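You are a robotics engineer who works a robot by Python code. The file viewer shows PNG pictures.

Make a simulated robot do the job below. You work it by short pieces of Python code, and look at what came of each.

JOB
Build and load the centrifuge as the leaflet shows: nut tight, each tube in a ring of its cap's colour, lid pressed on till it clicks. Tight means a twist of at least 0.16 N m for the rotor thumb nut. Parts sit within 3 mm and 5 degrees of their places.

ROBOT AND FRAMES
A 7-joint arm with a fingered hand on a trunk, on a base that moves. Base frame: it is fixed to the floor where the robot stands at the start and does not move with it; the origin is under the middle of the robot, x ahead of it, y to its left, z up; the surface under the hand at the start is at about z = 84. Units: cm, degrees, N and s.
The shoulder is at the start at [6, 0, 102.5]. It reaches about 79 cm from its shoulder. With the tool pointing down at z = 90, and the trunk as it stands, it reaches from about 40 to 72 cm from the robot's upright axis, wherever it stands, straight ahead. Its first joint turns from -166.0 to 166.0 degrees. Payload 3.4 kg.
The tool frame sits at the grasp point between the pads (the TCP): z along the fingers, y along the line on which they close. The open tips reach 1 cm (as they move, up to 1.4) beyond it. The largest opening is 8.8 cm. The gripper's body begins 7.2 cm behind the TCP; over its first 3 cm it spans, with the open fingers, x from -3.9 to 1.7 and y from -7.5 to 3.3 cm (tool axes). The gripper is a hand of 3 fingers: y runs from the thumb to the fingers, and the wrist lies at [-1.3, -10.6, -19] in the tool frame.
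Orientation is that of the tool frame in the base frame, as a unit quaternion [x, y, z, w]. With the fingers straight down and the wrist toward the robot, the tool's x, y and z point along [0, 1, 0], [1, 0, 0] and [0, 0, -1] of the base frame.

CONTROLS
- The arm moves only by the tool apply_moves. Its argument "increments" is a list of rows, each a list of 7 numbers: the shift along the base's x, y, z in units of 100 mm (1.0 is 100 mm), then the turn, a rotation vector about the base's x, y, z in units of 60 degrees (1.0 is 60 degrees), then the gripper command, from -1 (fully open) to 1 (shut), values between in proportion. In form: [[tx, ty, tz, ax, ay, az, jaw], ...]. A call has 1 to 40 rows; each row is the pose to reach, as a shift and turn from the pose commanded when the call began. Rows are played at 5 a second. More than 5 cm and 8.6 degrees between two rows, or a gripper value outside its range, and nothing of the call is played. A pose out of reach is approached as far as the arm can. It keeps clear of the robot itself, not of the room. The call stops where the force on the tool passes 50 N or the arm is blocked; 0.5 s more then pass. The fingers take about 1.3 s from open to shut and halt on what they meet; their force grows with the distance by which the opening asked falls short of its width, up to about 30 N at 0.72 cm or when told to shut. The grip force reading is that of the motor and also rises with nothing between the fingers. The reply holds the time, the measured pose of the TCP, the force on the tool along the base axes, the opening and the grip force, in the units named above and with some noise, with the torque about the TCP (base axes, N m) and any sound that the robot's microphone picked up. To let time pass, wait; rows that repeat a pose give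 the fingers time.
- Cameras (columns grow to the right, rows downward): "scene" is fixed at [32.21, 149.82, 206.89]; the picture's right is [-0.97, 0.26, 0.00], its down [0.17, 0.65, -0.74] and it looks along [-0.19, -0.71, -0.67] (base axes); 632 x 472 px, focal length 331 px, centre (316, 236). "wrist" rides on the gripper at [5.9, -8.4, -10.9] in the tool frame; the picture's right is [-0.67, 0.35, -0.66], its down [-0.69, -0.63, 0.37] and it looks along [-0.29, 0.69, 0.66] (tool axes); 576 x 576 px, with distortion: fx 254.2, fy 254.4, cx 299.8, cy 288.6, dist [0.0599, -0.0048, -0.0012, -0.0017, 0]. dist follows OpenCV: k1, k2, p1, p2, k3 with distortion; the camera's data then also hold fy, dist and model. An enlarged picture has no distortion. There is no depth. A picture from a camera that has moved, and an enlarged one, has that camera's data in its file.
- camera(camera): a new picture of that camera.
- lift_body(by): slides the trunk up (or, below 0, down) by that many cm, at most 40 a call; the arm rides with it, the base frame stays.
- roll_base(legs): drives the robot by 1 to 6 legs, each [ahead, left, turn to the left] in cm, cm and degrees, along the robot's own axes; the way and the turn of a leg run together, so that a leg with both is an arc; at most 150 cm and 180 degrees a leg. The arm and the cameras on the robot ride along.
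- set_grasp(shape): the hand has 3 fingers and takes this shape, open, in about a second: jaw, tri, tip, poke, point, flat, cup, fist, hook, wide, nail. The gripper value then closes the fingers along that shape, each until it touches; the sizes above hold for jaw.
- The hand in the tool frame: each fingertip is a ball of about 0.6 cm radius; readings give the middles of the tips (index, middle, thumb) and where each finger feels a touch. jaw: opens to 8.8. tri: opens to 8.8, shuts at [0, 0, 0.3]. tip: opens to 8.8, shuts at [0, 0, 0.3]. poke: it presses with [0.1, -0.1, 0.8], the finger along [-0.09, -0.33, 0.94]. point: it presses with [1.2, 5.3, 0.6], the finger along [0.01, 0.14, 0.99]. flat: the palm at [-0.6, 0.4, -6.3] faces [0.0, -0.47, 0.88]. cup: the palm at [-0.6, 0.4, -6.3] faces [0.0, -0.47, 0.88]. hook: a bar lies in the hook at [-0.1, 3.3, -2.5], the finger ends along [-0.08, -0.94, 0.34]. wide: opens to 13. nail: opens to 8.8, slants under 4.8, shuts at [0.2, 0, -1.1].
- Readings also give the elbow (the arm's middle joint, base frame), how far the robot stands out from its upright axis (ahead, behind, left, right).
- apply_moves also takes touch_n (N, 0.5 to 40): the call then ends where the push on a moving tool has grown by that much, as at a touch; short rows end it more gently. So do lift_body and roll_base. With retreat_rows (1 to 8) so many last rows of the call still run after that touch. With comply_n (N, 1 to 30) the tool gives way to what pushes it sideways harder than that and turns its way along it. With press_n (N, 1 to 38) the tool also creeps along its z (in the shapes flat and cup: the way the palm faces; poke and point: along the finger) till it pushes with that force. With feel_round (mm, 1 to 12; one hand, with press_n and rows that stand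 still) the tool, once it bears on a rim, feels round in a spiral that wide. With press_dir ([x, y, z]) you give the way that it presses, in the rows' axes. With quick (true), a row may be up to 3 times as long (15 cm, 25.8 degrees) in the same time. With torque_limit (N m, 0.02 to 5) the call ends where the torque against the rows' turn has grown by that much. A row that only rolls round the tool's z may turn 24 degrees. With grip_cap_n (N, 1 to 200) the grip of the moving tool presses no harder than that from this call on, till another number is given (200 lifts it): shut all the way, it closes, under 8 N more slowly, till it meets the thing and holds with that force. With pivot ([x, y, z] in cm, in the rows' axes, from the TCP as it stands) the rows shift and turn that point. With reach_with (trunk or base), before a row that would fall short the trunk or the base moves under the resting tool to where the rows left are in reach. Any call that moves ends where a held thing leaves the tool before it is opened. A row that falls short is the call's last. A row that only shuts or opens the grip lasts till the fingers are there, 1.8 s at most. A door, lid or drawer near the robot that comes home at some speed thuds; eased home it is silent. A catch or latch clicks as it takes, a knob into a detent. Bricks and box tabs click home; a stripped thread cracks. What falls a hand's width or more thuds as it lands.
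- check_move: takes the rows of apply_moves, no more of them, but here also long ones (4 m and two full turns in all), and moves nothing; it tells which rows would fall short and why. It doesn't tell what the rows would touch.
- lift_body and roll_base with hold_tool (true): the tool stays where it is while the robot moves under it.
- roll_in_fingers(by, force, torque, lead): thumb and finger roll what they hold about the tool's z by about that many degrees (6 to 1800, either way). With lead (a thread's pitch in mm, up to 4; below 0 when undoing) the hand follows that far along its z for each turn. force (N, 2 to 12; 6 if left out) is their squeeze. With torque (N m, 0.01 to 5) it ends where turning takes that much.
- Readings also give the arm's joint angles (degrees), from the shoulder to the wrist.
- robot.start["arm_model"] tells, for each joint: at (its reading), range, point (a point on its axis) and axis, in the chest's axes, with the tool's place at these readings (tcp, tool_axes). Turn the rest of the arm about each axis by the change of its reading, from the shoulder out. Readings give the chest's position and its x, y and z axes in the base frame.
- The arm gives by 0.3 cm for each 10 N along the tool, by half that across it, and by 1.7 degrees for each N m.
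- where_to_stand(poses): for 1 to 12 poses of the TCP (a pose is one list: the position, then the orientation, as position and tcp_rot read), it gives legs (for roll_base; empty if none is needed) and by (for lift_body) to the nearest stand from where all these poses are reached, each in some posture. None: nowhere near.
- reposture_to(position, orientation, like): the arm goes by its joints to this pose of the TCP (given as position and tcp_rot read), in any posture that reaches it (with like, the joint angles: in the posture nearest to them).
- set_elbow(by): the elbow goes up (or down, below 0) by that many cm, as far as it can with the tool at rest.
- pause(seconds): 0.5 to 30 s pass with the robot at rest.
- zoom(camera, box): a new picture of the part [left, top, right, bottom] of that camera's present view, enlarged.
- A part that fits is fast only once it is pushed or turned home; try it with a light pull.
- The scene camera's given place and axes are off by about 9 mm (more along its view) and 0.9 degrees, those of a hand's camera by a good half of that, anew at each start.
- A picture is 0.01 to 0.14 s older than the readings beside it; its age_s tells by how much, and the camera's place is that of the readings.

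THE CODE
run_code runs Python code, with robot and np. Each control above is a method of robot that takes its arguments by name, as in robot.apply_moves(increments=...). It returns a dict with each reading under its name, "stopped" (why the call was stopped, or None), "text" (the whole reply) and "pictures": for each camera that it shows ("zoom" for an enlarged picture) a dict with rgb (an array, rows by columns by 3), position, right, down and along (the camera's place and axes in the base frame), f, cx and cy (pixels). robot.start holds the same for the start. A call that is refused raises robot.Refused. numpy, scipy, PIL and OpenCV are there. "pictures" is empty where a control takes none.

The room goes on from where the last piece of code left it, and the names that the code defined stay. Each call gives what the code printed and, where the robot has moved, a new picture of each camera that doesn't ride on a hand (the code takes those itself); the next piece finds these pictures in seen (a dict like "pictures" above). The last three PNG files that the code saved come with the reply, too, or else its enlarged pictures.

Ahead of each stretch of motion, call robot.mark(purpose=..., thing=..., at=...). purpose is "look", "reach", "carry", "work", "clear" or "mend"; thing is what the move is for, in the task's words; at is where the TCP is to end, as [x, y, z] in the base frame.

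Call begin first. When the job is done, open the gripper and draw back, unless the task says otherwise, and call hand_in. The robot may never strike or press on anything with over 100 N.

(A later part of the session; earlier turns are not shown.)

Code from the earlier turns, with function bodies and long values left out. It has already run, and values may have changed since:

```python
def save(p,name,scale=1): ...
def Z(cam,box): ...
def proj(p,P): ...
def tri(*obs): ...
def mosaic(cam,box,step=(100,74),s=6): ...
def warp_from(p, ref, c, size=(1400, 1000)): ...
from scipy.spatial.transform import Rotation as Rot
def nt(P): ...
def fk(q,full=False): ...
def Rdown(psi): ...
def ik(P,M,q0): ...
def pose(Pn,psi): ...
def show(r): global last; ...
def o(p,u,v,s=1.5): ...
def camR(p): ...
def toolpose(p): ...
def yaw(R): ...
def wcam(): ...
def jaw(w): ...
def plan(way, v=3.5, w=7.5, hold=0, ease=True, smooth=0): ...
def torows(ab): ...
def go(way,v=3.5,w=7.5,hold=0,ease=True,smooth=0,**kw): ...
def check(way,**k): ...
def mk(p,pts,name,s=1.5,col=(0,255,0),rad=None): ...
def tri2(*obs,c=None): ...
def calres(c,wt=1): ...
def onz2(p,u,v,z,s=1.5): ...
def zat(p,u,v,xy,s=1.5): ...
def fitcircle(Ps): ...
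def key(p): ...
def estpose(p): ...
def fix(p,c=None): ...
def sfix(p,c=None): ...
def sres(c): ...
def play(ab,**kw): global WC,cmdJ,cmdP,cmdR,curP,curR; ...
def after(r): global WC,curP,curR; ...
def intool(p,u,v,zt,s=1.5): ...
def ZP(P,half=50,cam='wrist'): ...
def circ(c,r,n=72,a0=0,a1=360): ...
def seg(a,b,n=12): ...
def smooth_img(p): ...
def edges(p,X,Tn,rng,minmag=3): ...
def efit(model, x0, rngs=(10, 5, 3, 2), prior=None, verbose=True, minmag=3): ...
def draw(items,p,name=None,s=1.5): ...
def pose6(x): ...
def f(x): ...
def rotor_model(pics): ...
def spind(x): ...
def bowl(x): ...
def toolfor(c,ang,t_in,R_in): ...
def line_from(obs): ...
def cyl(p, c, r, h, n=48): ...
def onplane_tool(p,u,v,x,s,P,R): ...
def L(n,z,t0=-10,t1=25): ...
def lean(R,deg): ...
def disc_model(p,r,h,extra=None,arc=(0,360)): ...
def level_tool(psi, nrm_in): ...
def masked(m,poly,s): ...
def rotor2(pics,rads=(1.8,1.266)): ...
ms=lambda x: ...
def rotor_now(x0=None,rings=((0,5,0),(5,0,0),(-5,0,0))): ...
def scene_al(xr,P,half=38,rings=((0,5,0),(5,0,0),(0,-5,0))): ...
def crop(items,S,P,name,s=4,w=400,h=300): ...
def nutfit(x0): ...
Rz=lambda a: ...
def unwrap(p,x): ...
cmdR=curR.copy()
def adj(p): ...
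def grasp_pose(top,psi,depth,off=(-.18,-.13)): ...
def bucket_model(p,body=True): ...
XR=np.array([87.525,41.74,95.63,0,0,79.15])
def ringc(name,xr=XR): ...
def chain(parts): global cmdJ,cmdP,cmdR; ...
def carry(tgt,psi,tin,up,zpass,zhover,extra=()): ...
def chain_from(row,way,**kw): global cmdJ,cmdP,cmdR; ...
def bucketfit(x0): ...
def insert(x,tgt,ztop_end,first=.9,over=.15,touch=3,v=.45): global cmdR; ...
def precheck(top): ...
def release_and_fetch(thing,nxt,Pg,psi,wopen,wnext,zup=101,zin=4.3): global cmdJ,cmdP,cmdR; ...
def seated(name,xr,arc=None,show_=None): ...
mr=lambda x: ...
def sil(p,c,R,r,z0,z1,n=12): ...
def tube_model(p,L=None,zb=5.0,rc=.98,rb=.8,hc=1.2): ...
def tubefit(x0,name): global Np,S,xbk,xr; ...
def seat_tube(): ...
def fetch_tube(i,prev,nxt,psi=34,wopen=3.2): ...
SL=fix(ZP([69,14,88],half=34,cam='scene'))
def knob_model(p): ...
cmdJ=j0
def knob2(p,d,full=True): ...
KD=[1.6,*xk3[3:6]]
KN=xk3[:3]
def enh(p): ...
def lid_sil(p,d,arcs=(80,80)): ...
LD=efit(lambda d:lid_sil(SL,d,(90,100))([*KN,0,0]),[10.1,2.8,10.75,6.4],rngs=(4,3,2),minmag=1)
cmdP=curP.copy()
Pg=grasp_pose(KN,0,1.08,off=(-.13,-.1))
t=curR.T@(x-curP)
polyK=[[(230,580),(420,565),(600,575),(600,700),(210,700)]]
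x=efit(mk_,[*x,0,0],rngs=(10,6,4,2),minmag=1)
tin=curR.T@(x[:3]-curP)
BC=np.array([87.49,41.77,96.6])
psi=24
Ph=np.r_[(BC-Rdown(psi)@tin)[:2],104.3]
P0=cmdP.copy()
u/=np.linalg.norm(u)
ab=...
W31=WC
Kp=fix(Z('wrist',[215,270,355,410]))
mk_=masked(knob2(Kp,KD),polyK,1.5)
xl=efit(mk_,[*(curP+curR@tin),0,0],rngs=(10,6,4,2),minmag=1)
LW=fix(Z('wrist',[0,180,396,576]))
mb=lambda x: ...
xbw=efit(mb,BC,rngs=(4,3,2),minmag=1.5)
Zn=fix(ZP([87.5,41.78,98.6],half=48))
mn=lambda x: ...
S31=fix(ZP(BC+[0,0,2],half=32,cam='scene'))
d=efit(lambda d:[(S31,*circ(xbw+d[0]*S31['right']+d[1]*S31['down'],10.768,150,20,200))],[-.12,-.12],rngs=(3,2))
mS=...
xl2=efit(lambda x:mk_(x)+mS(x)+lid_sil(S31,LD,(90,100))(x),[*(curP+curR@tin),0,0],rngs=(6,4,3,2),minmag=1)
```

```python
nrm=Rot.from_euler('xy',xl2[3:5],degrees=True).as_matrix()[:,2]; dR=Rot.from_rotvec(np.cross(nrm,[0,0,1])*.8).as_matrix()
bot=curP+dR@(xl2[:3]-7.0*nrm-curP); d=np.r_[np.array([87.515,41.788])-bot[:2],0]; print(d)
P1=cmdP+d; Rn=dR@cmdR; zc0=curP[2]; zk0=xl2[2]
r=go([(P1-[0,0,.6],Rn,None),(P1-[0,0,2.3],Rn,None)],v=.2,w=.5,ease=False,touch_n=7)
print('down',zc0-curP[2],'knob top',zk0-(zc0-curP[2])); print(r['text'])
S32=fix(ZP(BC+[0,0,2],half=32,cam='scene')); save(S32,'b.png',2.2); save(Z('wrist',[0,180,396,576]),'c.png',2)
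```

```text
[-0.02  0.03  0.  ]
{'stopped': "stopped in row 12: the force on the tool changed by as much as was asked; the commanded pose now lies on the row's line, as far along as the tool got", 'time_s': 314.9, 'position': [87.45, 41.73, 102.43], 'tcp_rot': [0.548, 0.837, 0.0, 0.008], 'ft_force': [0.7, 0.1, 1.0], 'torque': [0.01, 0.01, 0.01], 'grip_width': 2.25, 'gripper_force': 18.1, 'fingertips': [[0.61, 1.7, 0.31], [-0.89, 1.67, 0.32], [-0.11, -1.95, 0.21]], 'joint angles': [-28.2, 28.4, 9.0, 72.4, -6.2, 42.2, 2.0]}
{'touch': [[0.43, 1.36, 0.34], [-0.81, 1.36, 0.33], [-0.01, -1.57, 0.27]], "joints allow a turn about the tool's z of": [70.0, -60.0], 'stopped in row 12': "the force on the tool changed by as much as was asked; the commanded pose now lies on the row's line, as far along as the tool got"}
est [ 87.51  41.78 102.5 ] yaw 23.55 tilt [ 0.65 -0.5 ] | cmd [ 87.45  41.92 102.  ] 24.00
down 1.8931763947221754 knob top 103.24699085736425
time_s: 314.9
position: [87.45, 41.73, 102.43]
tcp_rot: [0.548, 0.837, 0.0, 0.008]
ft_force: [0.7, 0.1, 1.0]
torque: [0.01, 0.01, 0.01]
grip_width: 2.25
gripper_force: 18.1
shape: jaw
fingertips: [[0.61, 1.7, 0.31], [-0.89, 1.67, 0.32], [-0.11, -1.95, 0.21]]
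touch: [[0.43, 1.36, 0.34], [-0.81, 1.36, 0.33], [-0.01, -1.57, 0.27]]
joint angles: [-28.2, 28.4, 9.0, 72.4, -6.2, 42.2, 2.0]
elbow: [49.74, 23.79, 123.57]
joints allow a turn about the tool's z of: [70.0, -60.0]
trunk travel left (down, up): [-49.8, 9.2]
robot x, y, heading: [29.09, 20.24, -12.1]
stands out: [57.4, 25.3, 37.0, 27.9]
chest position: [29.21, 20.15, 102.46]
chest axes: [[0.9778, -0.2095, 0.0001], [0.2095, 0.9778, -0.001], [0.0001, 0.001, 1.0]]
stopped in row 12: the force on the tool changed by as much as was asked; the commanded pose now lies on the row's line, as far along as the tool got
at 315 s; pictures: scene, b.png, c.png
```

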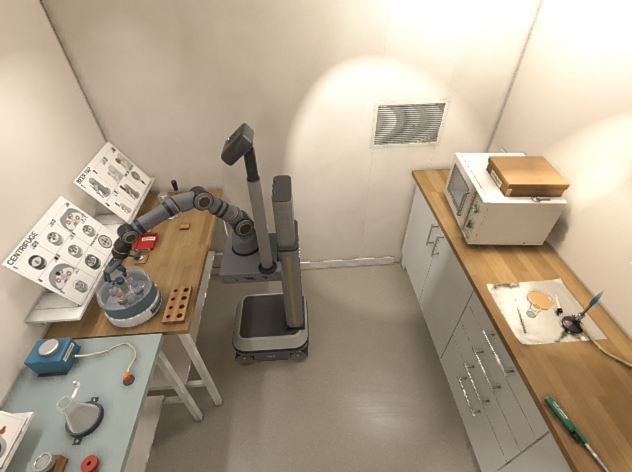

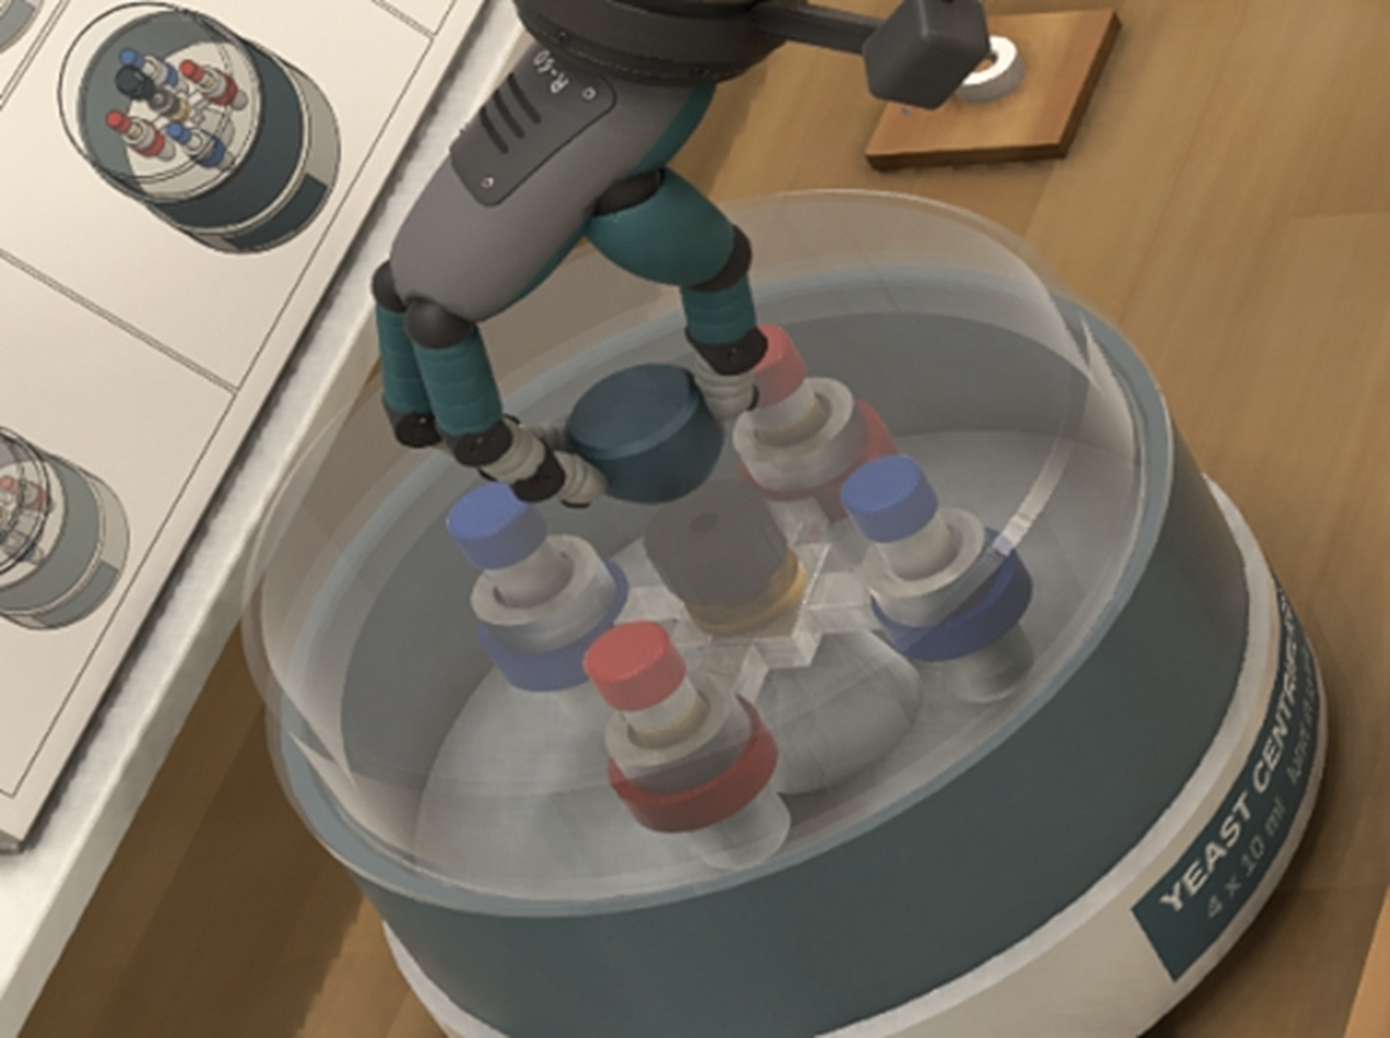

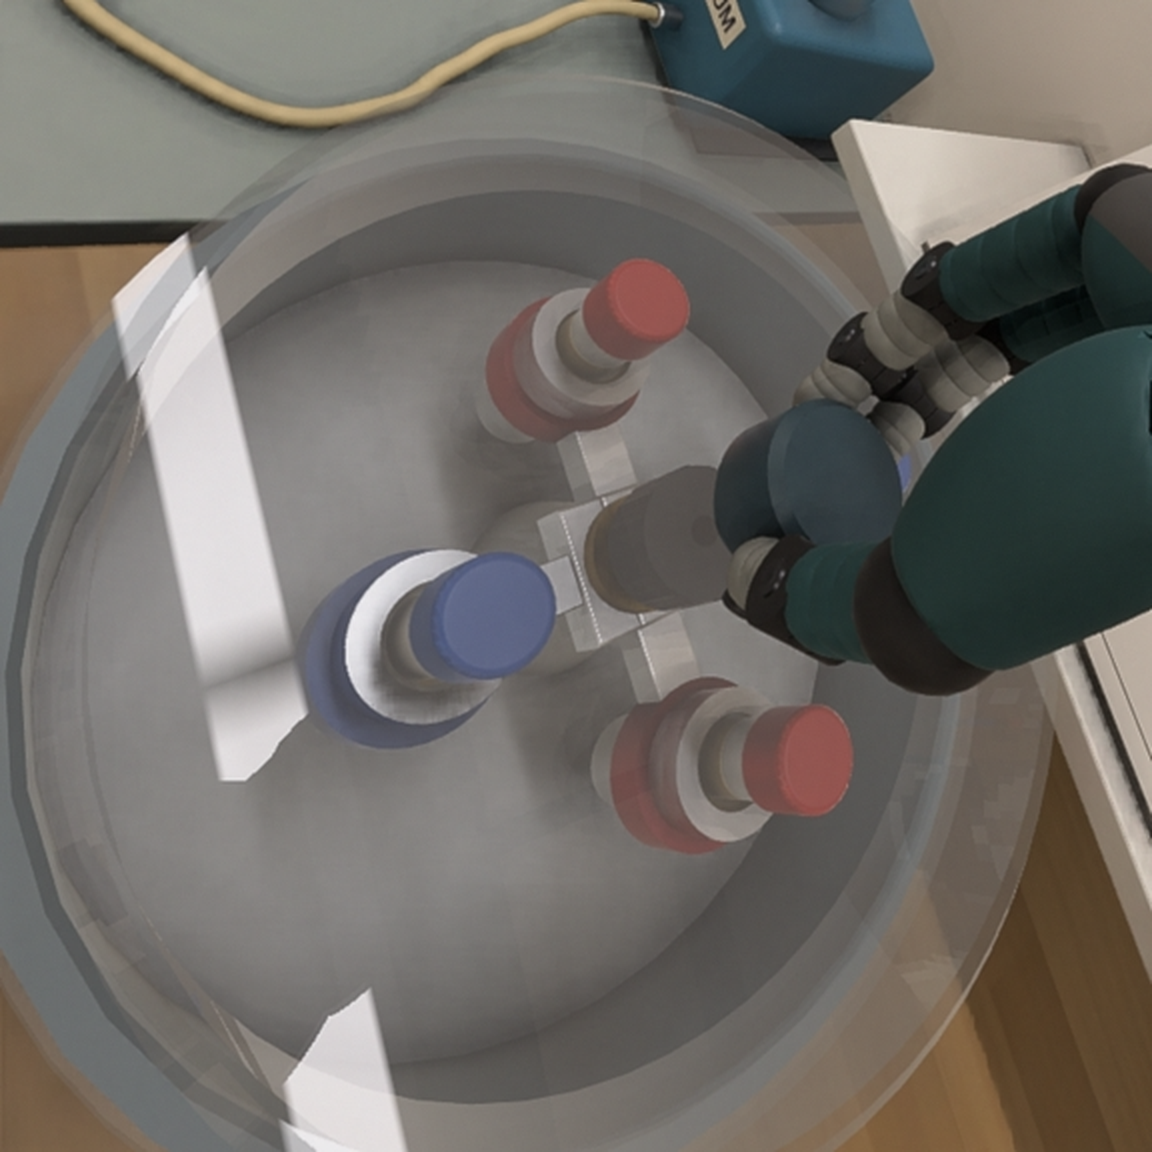

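```python
robot.mark(purpose='work',thing='lid',at=[87.5,41.8,102.1])
zc1=curP[2]
r=play([(cmdP,cmdR,1.0)]*10,press_n=20,press_dir=[0,0,-1],grip_cap_n=24)
print(r['text']); print('down',zc1-curP[2])
def lidfit(x0):
    global S33
    S33=fix(ZP(BC+[0,0,2],half=32,cam='scene')); S33['position']=S31['position']
    x=efit(lambda x:knob2(S33,KD)(x)+lid_sil(S33,LD,(90,100))(x)+masked(knob2(Kp,KD),polyK,1.5)(x)*0,x0,rngs=(4,3,2),minmag=1); return x
Kp=fix(Z('wrist',[215,270,355,410])); save(Kp,'a.png',1.5)
S33=fix(ZP(BC+[0,0,2],half=32,cam='scene')); save(S33,'b.png',2.2)
```

```text
{'stopped': None, 'time_s': 317.3, 'position': [87.5, 41.83, 102.29], 'tcp_rot': [0.548, 0.837, 0.004, 0.01], 'ft_force': [-0.2, -0.5, 17.7], 'torque': [-0.01, 0.0, 0.02], 'grip_width': 2.14, 'gripper_force': 23.7, 'fingertips': [[0.61, 1.7, 0.31], [-0.99, 1.69, 0.32], [-0.04, -1.87, 0.2]], 'joint angles': [-28.1, 28.2, 9.0, 73.4, -6.3, 40.8, 2.1]}
{'mean force': [1.34, -0.05, 13.82], 'touch': [[0.51, 1.41, 0.27], [-0.91, 1.42, 0.3], [-0.03, -1.47, 0.26]], "joints allow a turn about the tool's z of": [70.0, -60.0]}
est [ 87.5   41.86 102.31] yaw 23.58 tilt [ 1.21 -0.26] | cmd [ 87.51  41.78 102.5 ] 24.00
time_s: 317.3
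position: [87.5, 41.83, 102.29]
tcp_rot: [0.548, 0.837, 0.004, 0.01]
ft_force: [-0.2, -0.5, 17.7]
mean force: [1.34, -0.05, 13.82]
torque: [-0.01, 0.0, 0.02]
grip_width: 2.14
gripper_force: 23.7
shape: jaw
fingertips: [[0.61, 1.7, 0.31], [-0.99, 1.69, 0.32], [-0.04, -1.87, 0.2]]
touch: [[0.51, 1.41, 0.27], [-0.91, 1.42, 0.3], [-0.03, -1.47, 0.26]]
joint angles: [-28.1, 28.2, 9.0, 73.4, -6.3, 40.8, 2.1]
elbow: [49.59, 23.73, 123.68]
joints allow a turn about the tool's z of: [70.0, -60.0]
trunk travel left (down, up): [-49.8, 9.2]
robot x, y, heading: [29.08, 20.24, -12.1]
stands out: [57.4, 25.3, 37.0, 28.0]
chest position: [29.15, 20.23, 102.44]
chest axes: [[0.9778, -0.2095, 0.0014], [0.2095, 0.9778, -0.0002], [-0.0013, 0.0005, 1.0]]
down 0.18607191602055195
at 317 s; pictures: scene, a.png, b.png
```

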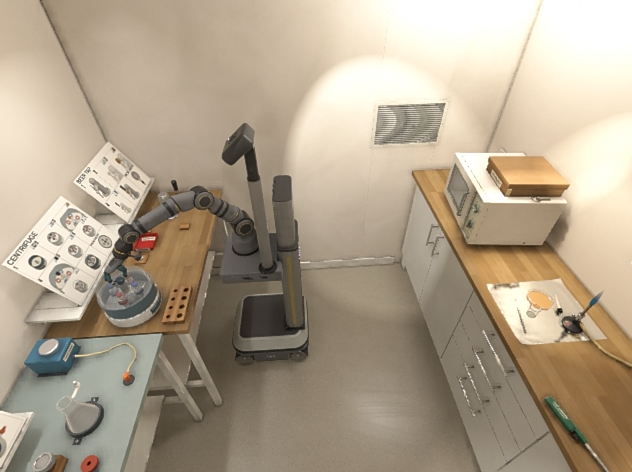

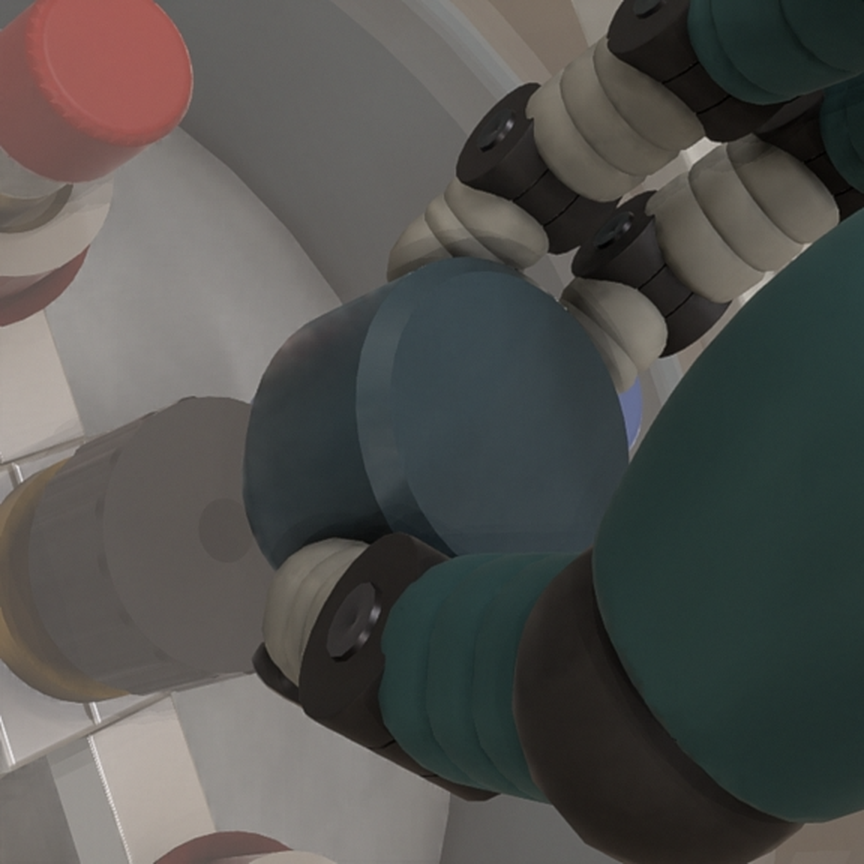

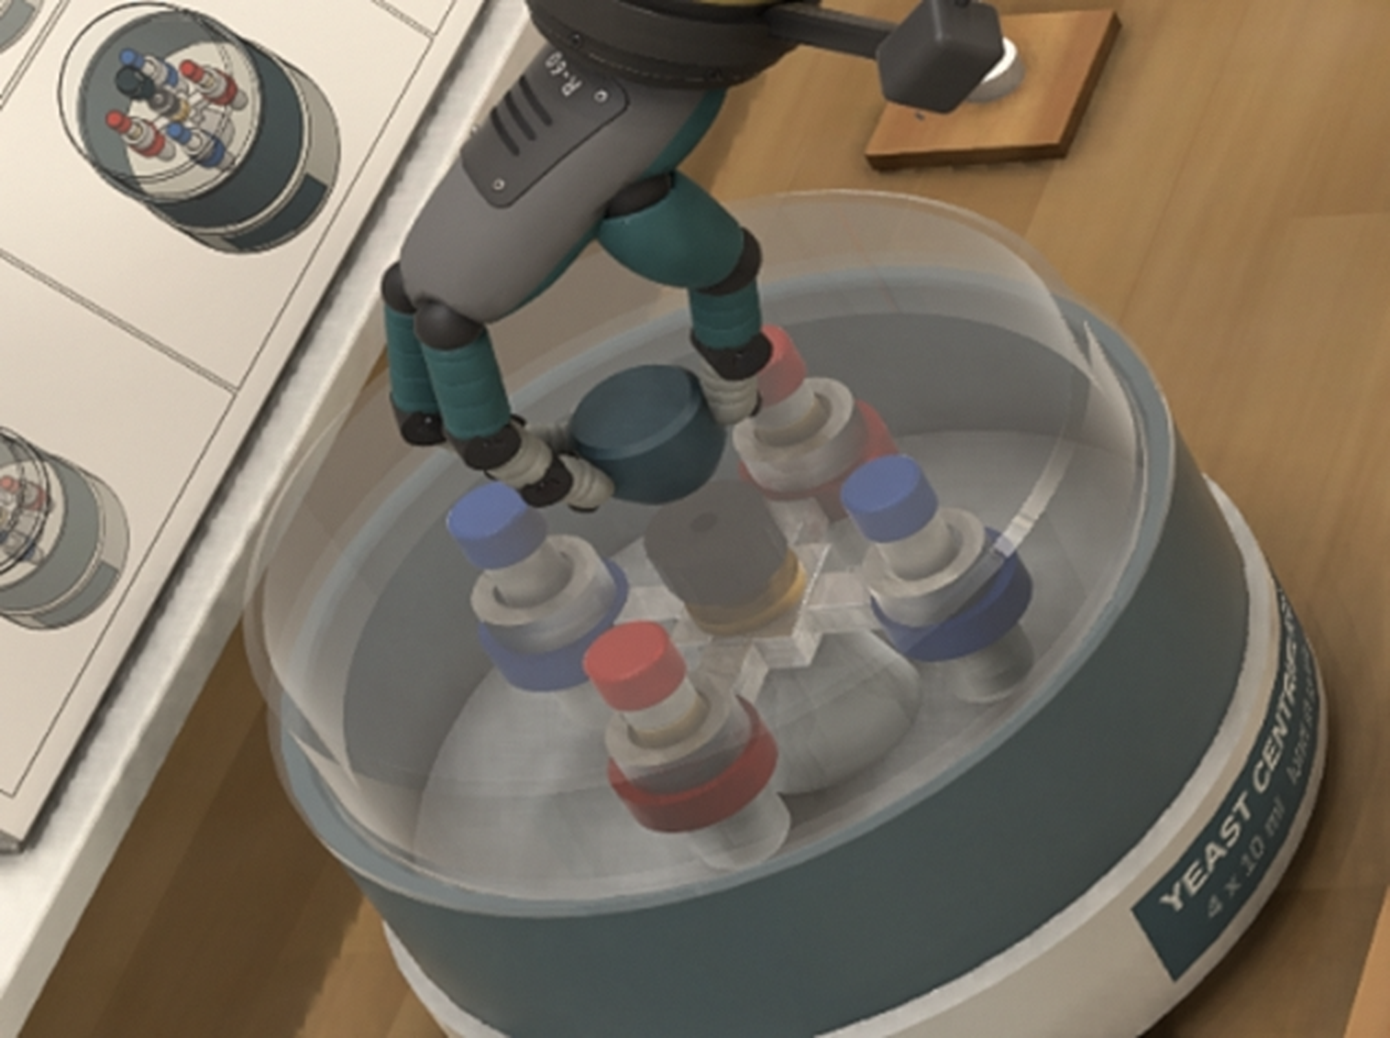

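```python
zc2=curP[2]
r=play([(cmdP,cmdR,1.0)]*10,press_n=32,press_dir=[0,0,-1],grip_cap_n=28)
print(r['text']); print('down',zc2-curP[2])
Kp=fix(Z('wrist',[215,270,355,410])); save(Kp,'a.png',1.5)
S34=fix(ZP(BC+[0,0,2],half=32,cam='scene')); save(S34,'b.png',2.2)
```

```text
{'stopped': None, 'time_s': 319.5, 'position': [87.48, 41.98, 102.14], 'tcp_rot': [0.549, 0.836, 0.007, 0.011], 'ft_force': [-0.6, -0.7, 28.6], 'torque': [-0.02, 0.11, -0.03], 'grip_width': 2.19, 'gripper_force': 28.0, 'fingertips': [[0.69, 1.73, 0.28], [-0.99, 1.69, 0.32], [-0.11, -1.83, 0.2]], 'joint angles': [-28.2, 28.4, 8.9, 73.8, -6.4, 39.9, 2.3]}
{'mean force': [-0.5, -0.49, 26.36], 'touch': [[0.63, 1.39, 0.31], [-0.89, 1.43, 0.3], [-0.12, -1.54, 0.21]], "joints allow a turn about the tool's z of": [80.0, -60.0], 'heard': 'snap'}
est [ 87.45  41.9  102.17] yaw 23.45 tilt [ 1.56 -0.06] | cmd [ 87.5   41.86 102.31] 24.00
time_s: 319.5
position: [87.48, 41.98, 102.14]
tcp_rot: [0.549, 0.836, 0.007, 0.011]
ft_force: [-0.6, -0.7, 28.6]
mean force: [-0.5, -0.49, 26.36]
torque: [-0.02, 0.11, -0.03]
grip_width: 2.19
gripper_force: 28.0
shape: jaw
fingertips: [[0.69, 1.73, 0.28], [-0.99, 1.69, 0.32], [-0.11, -1.83, 0.2]]
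touch: [[0.63, 1.39, 0.31], [-0.89, 1.43, 0.3], [-0.12, -1.54, 0.21]]
joint angles: [-28.2, 28.4, 8.9, 73.8, -6.4, 39.9, 2.3]
elbow: [49.8, 23.65, 123.81]
joints allow a turn about the tool's z of: [80.0, -60.0]
trunk travel left (down, up): [-49.8, 9.2]
robot x, y, heading: [29.08, 20.24, -12.1]
stands out: [57.4, 25.4, 37.0, 28.0]
chest position: [28.86, 20.18, 102.55]
chest axes: [[0.9778, -0.2096, 0.0025], [0.2095, 0.9778, 0.0006], [-0.0026, -0.0001, 1.0]]
heard: snap
down 0.14587908725012255
at 320 s; pictures: scene, a.png, b.png
```

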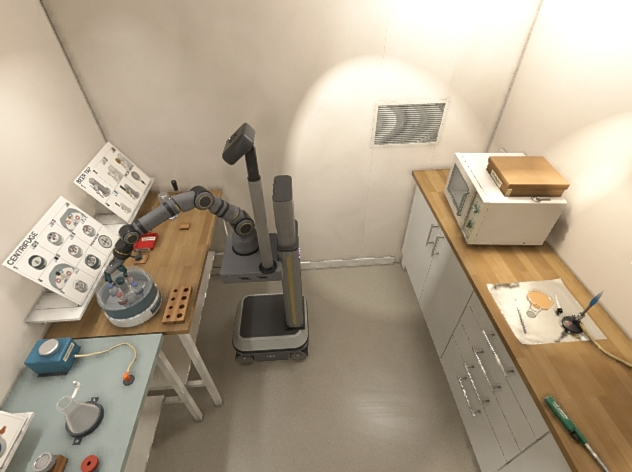

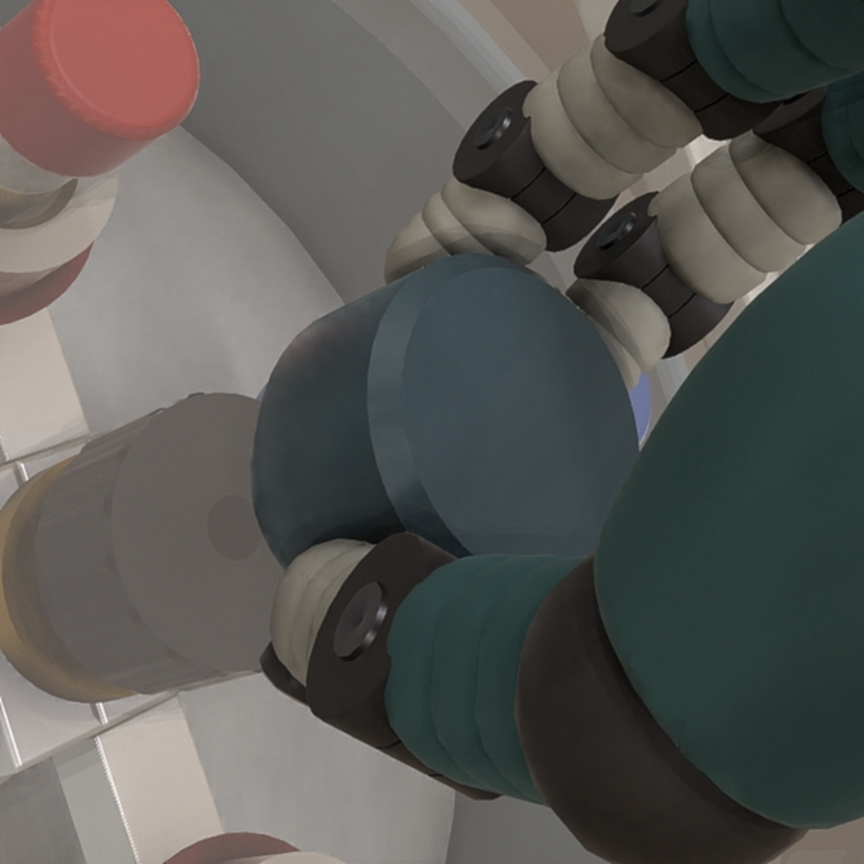

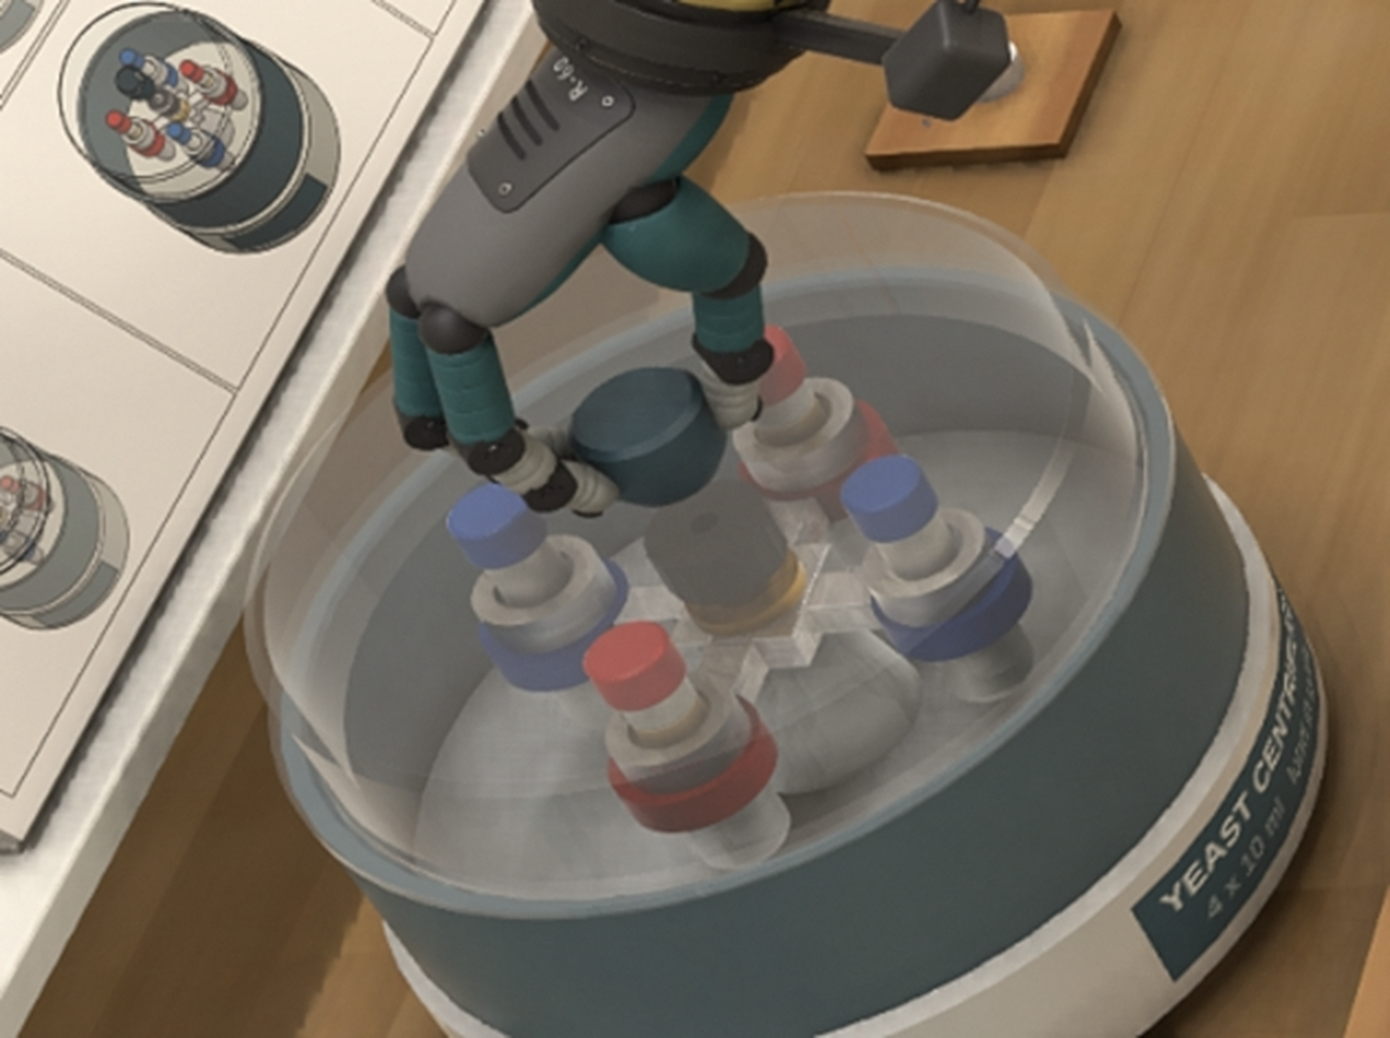

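```python
robot.mark(purpose='work',thing='lid',at=[87.5,41.8,102.4])
P0=cmdP.copy()
r=play([(P0+[0,0,z],cmdR,1.0) for z in (.25,.5,.75,.95,.95,.95,.95)])
```

```text
{'stopped': None, 'time_s': 321.0, 'position': [87.53, 41.98, 102.28], 'tcp_rot': [0.549, 0.836, 0.004, 0.01], 'ft_force': [1.0, -1.9, 13.9], 'torque': [-0.06, 0.0, -0.05], 'grip_width': 2.19, 'gripper_force': 28.0, 'fingertips': [[0.69, 1.73, 0.28], [-1.08, 1.7, 0.31], [-0.11, -1.83, 0.2]], 'joint angles': [-28.3, 28.2, 8.9, 73.6, -6.5, 40.6, 2.4]}
{'mean force': [0.64, -1.37, 15.18], 'touch': [[0.63, 1.43, 0.36], [-0.9, 1.37, 0.25], [-0.15, -1.43, 0.21]], "joints allow a turn about the tool's z of": [70.0, -60.0]}
est [ 87.49  41.96 102.25] yaw 23.43 tilt [ 1.2  -0.29] | cmd [ 87.45  41.9  103.12] 24.00
at 321 s; pictures: scene
```

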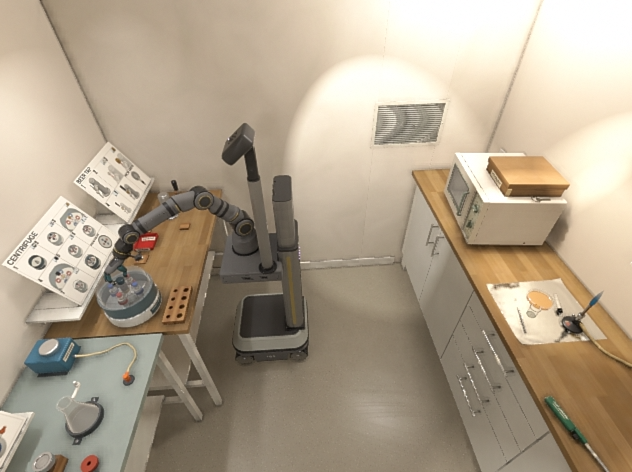

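```python
P0=cmdP.copy()
r=play([(P0+[0,0,z],cmdR,1.0) for z in (.35,.7,1.0,1.25,1.45,1.45,1.45,1.45,1.45)])
S35=fix(ZP(BC+[0,0,2],half=32,cam='scene')); 
for S_ in (S32,S34,S35):
    S_['position']=S31['position']
    efit(lambda z:masked(knob2(S_,KD),[],2.2)([87.51,41.79,z[0],0,0])+lid_sil(S_,LD,(90,100))([87.51,41.79,z[0],0,0]),[103.2],rngs=(4,3,2),minmag=1)
```

```text
{'stopped': None, 'time_s': 322.9, 'position': [87.47, 41.97, 102.46], 'tcp_rot': [0.548, 0.836, -0.001, 0.007], 'ft_force': [-2.0, -0.3, -10.6], 'torque': [0.01, -0.04, -0.04], 'grip_width': 2.04, 'gripper_force': 27.9, 'fingertips': [[0.69, 1.73, 0.28], [-1.08, 1.7, 0.31], [-0.1, -1.92, 0.19]], 'joint angles': [-28.1, 28.1, 9.0, 72.9, -6.3, 41.9, 2.1]}
{'mean force': [-0.84, -0.77, -9.1], 'touch': [[0.64, 1.43, 0.31], [-0.89, 1.44, 0.32], [-0.14, -1.54, 0.16]], "joints allow a turn about the tool's z of": [70.0, -60.0]}
est [ 87.47  41.91 102.48] yaw 23.52 tilt [ 0.62 -0.52] | cmd [ 87.45  41.9  104.57] 24.00
fit [103.226] n 268 med 0.61
fit [103.123] n 267 med 0.49
fit [103.128] n 265 med 0.49
at 323 s; pictures: scene, 388_zoom.png
```

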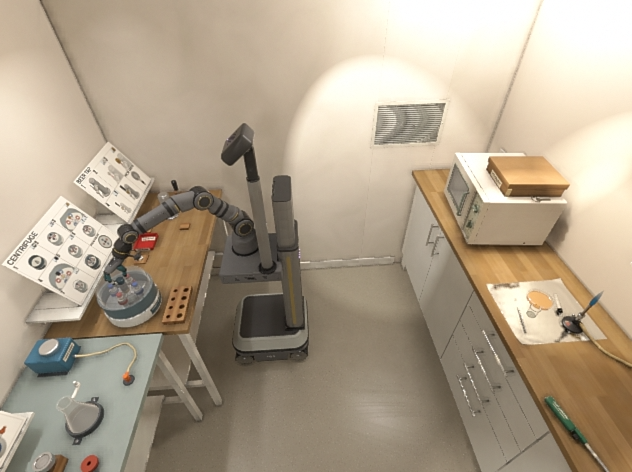

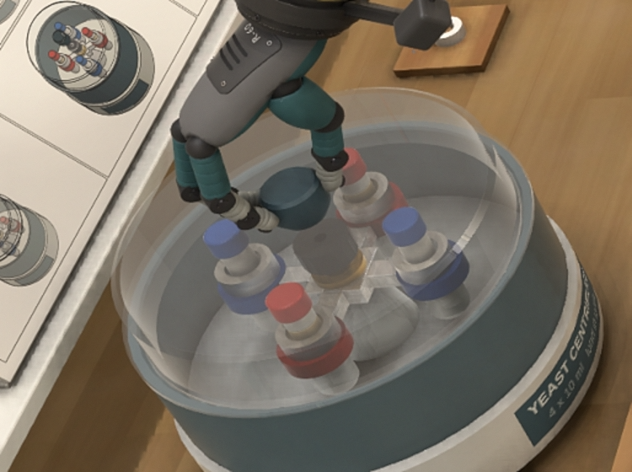

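```python
robot.mark(purpose='clear',thing='lid',at=[74,28,114])
P0=cmdP.copy()
r=play([(P0+[0,0,-.45],cmdR,jaw(2.4)),(P0+[0,0,-.5],cmdR,jaw(3.6))]+[(P0+[0,0,-.5],cmdR,jaw(4.8))]*3)
cmdP=curP.copy(); P0=cmdP.copy()
ab=[(P0+[0,0,.7],cmdR,jaw(5.2)),(P0+[0,0,2.2],cmdR,jaw(5.6))]
ab+=chain_from(ab[-1],[(P0+[-1,-1,6],None,jaw(7)),(np.array([74,28,114.]),20,-1.0)],v=3,smooth=1)
r=play(ab)
SF=fix(ZP(BC+[0,0,1],half=30,cam='scene')); SF['position']=S31['position']; save(SF,'a.png',2)
xf=efit(lambda x:knob2(SF,KD)([*x,0,0]),[87.51,41.79,103.13],rngs=(3,2),minmag=1,prior=lambda x:[(x[0]-87.51)*30,(x[1]-41.79)*30])
WF=fix(ZP(BC,half=130)); save(WF,'b.png',1.8)
xw_=efit(lambda x:knob2(SF,KD)(x)+knob2(WF,KD)(x)+lid_sil(SF,LD,(90,100))(x),[87.51,41.79,103.13,0,0],rngs=(4,3,2),minmag=1)
A=Z('scene',[90,160,250,345]); save(A,'c.png',2)
```

```text
{'stopped': None, 'time_s': 325.0, 'position': [87.5, 41.94, 102.39], 'tcp_rot': [0.547, 0.837, 0.0, 0.008], 'ft_force': [0.4, 0.1, -1.4], 'torque': [0.05, 0.01, 0.01], 'grip_width': 4.72, 'gripper_force': 0.0, 'fingertips': [[0.59, 3.05, 0.26], [-0.92, 3.03, 0.32], [-0.02, -2.96, 0.3]], 'joint angles': [-28.2, 28.4, 9.0, 72.9, -6.3, 41.7, 2.1]}
{'mean force': [0.26, -0.1, 0.15], "joints allow a turn about the tool's z of": [70.0, -60.0]}
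est [ 87.5   41.96 102.31] yaw 23.62 tilt [ 0.66 -0.53] | cmd [ 87.45  41.9  104.07] 24.00
{'stopped': None, 'time_s': 328.6, 'position': [73.95, 28.1, 113.85], 'tcp_rot': [0.574, 0.819, 0.001, -0.001], 'ft_force': [-0.1, 0.0, 0.5], 'torque': [-0.03, 0.01, 0.0], 'grip_width': 8.65, 'gripper_force': 0.1, 'fingertips': [[0.49, 4.86, 0.21], [-0.94, 5.01, 0.28], [-0.01, -4.93, 0.11]], 'joint angles': [-15.0, -10.4, 4.3, 99.1, 10.3, 55.4, -15.7]}
{"joints allow a turn about the tool's z of": [110.0, -100.0]}
est [ 73.97  28.05 113.87] yaw 19.96 tilt [-0.04  0.17] | cmd [ 74.  28. 114.] 20.00
fit [ 87.506  41.781 103.171] n 141 med 0.38
fit [ 87.495  41.836 103.193   0.226   0.269] n 422 med 0.44
at 329 s; pictures: scene, a.png, b.png, c.png
```

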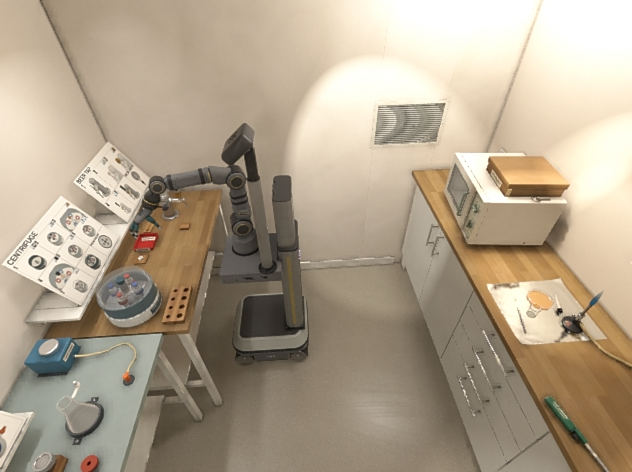

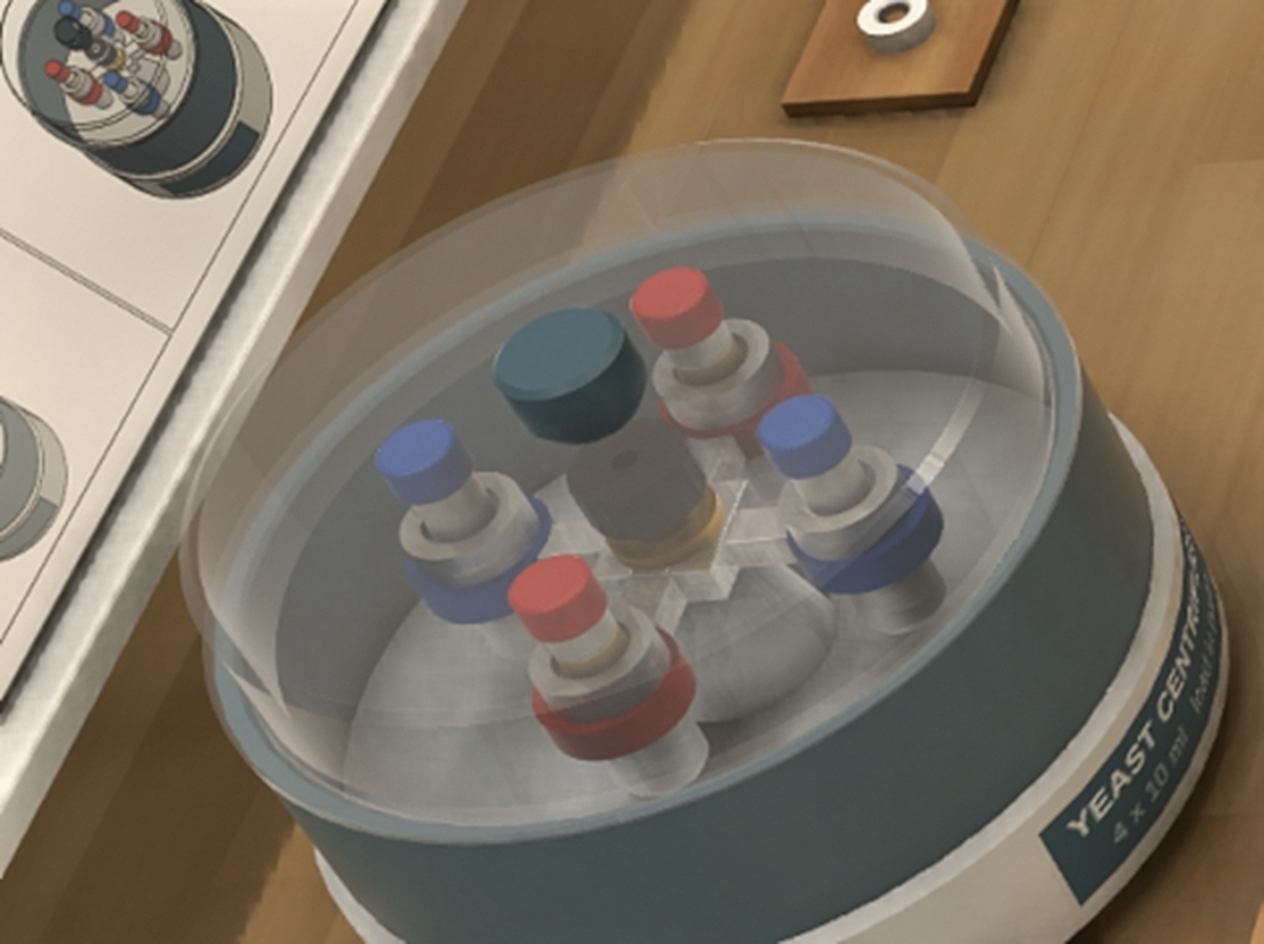

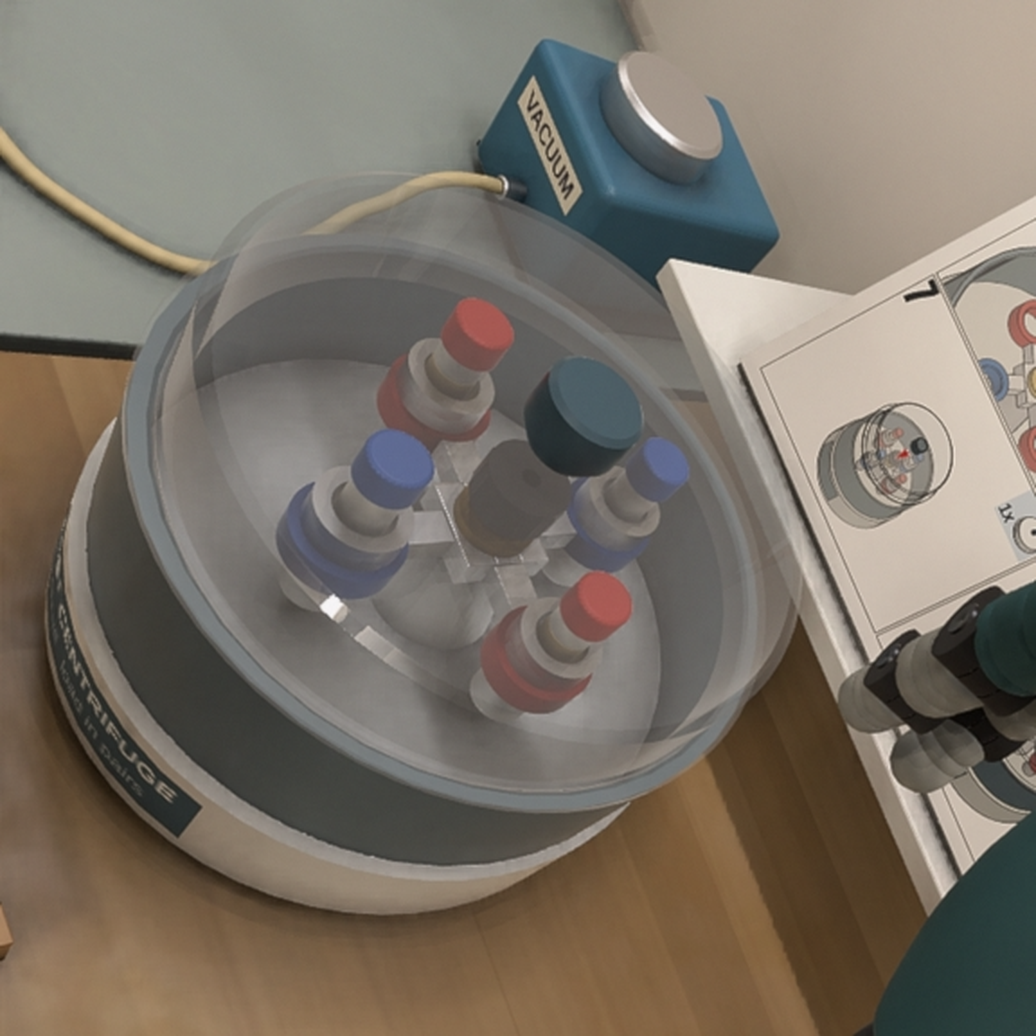

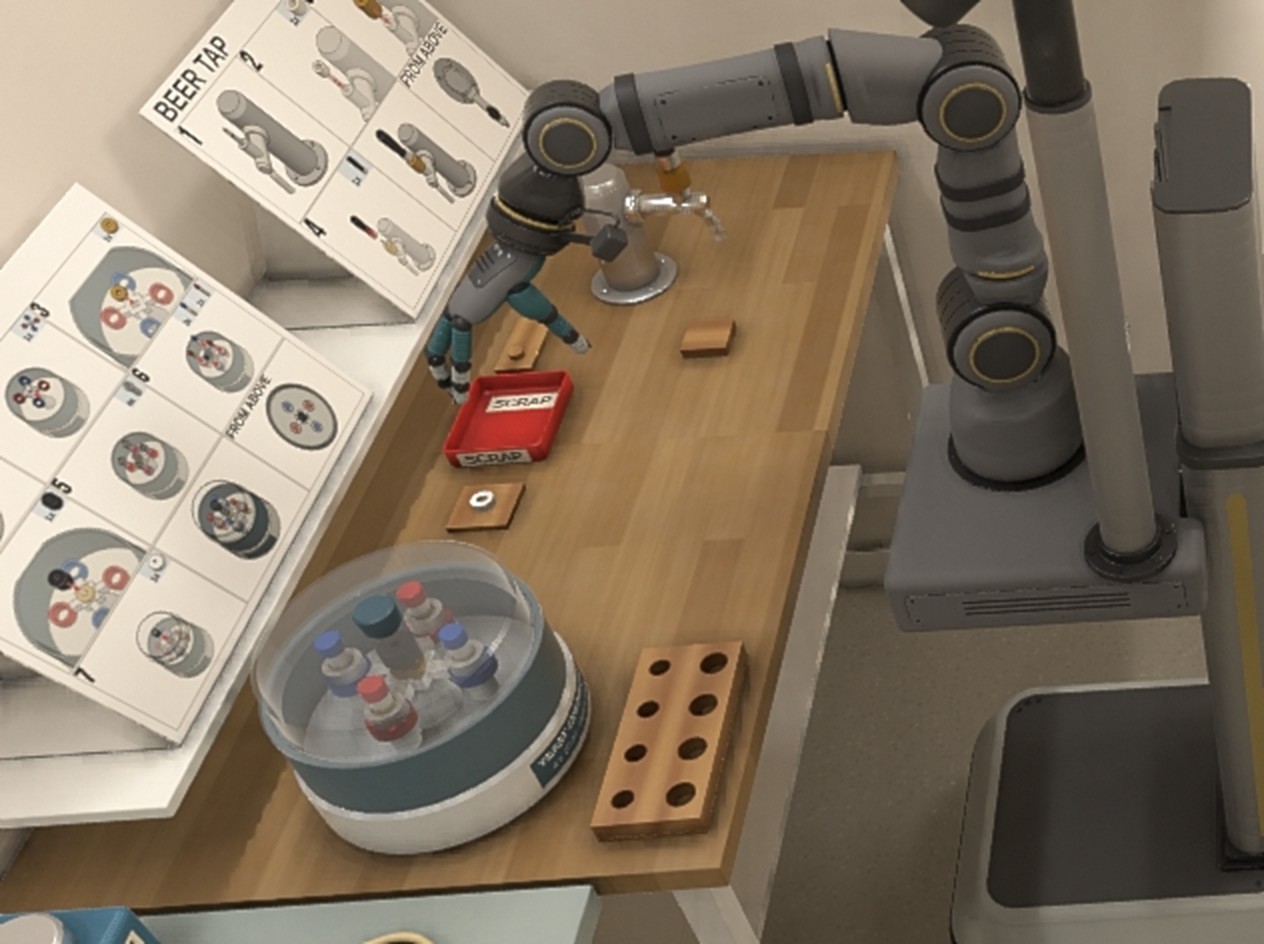

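Request:
hand_in()

```text
Handed in.
```

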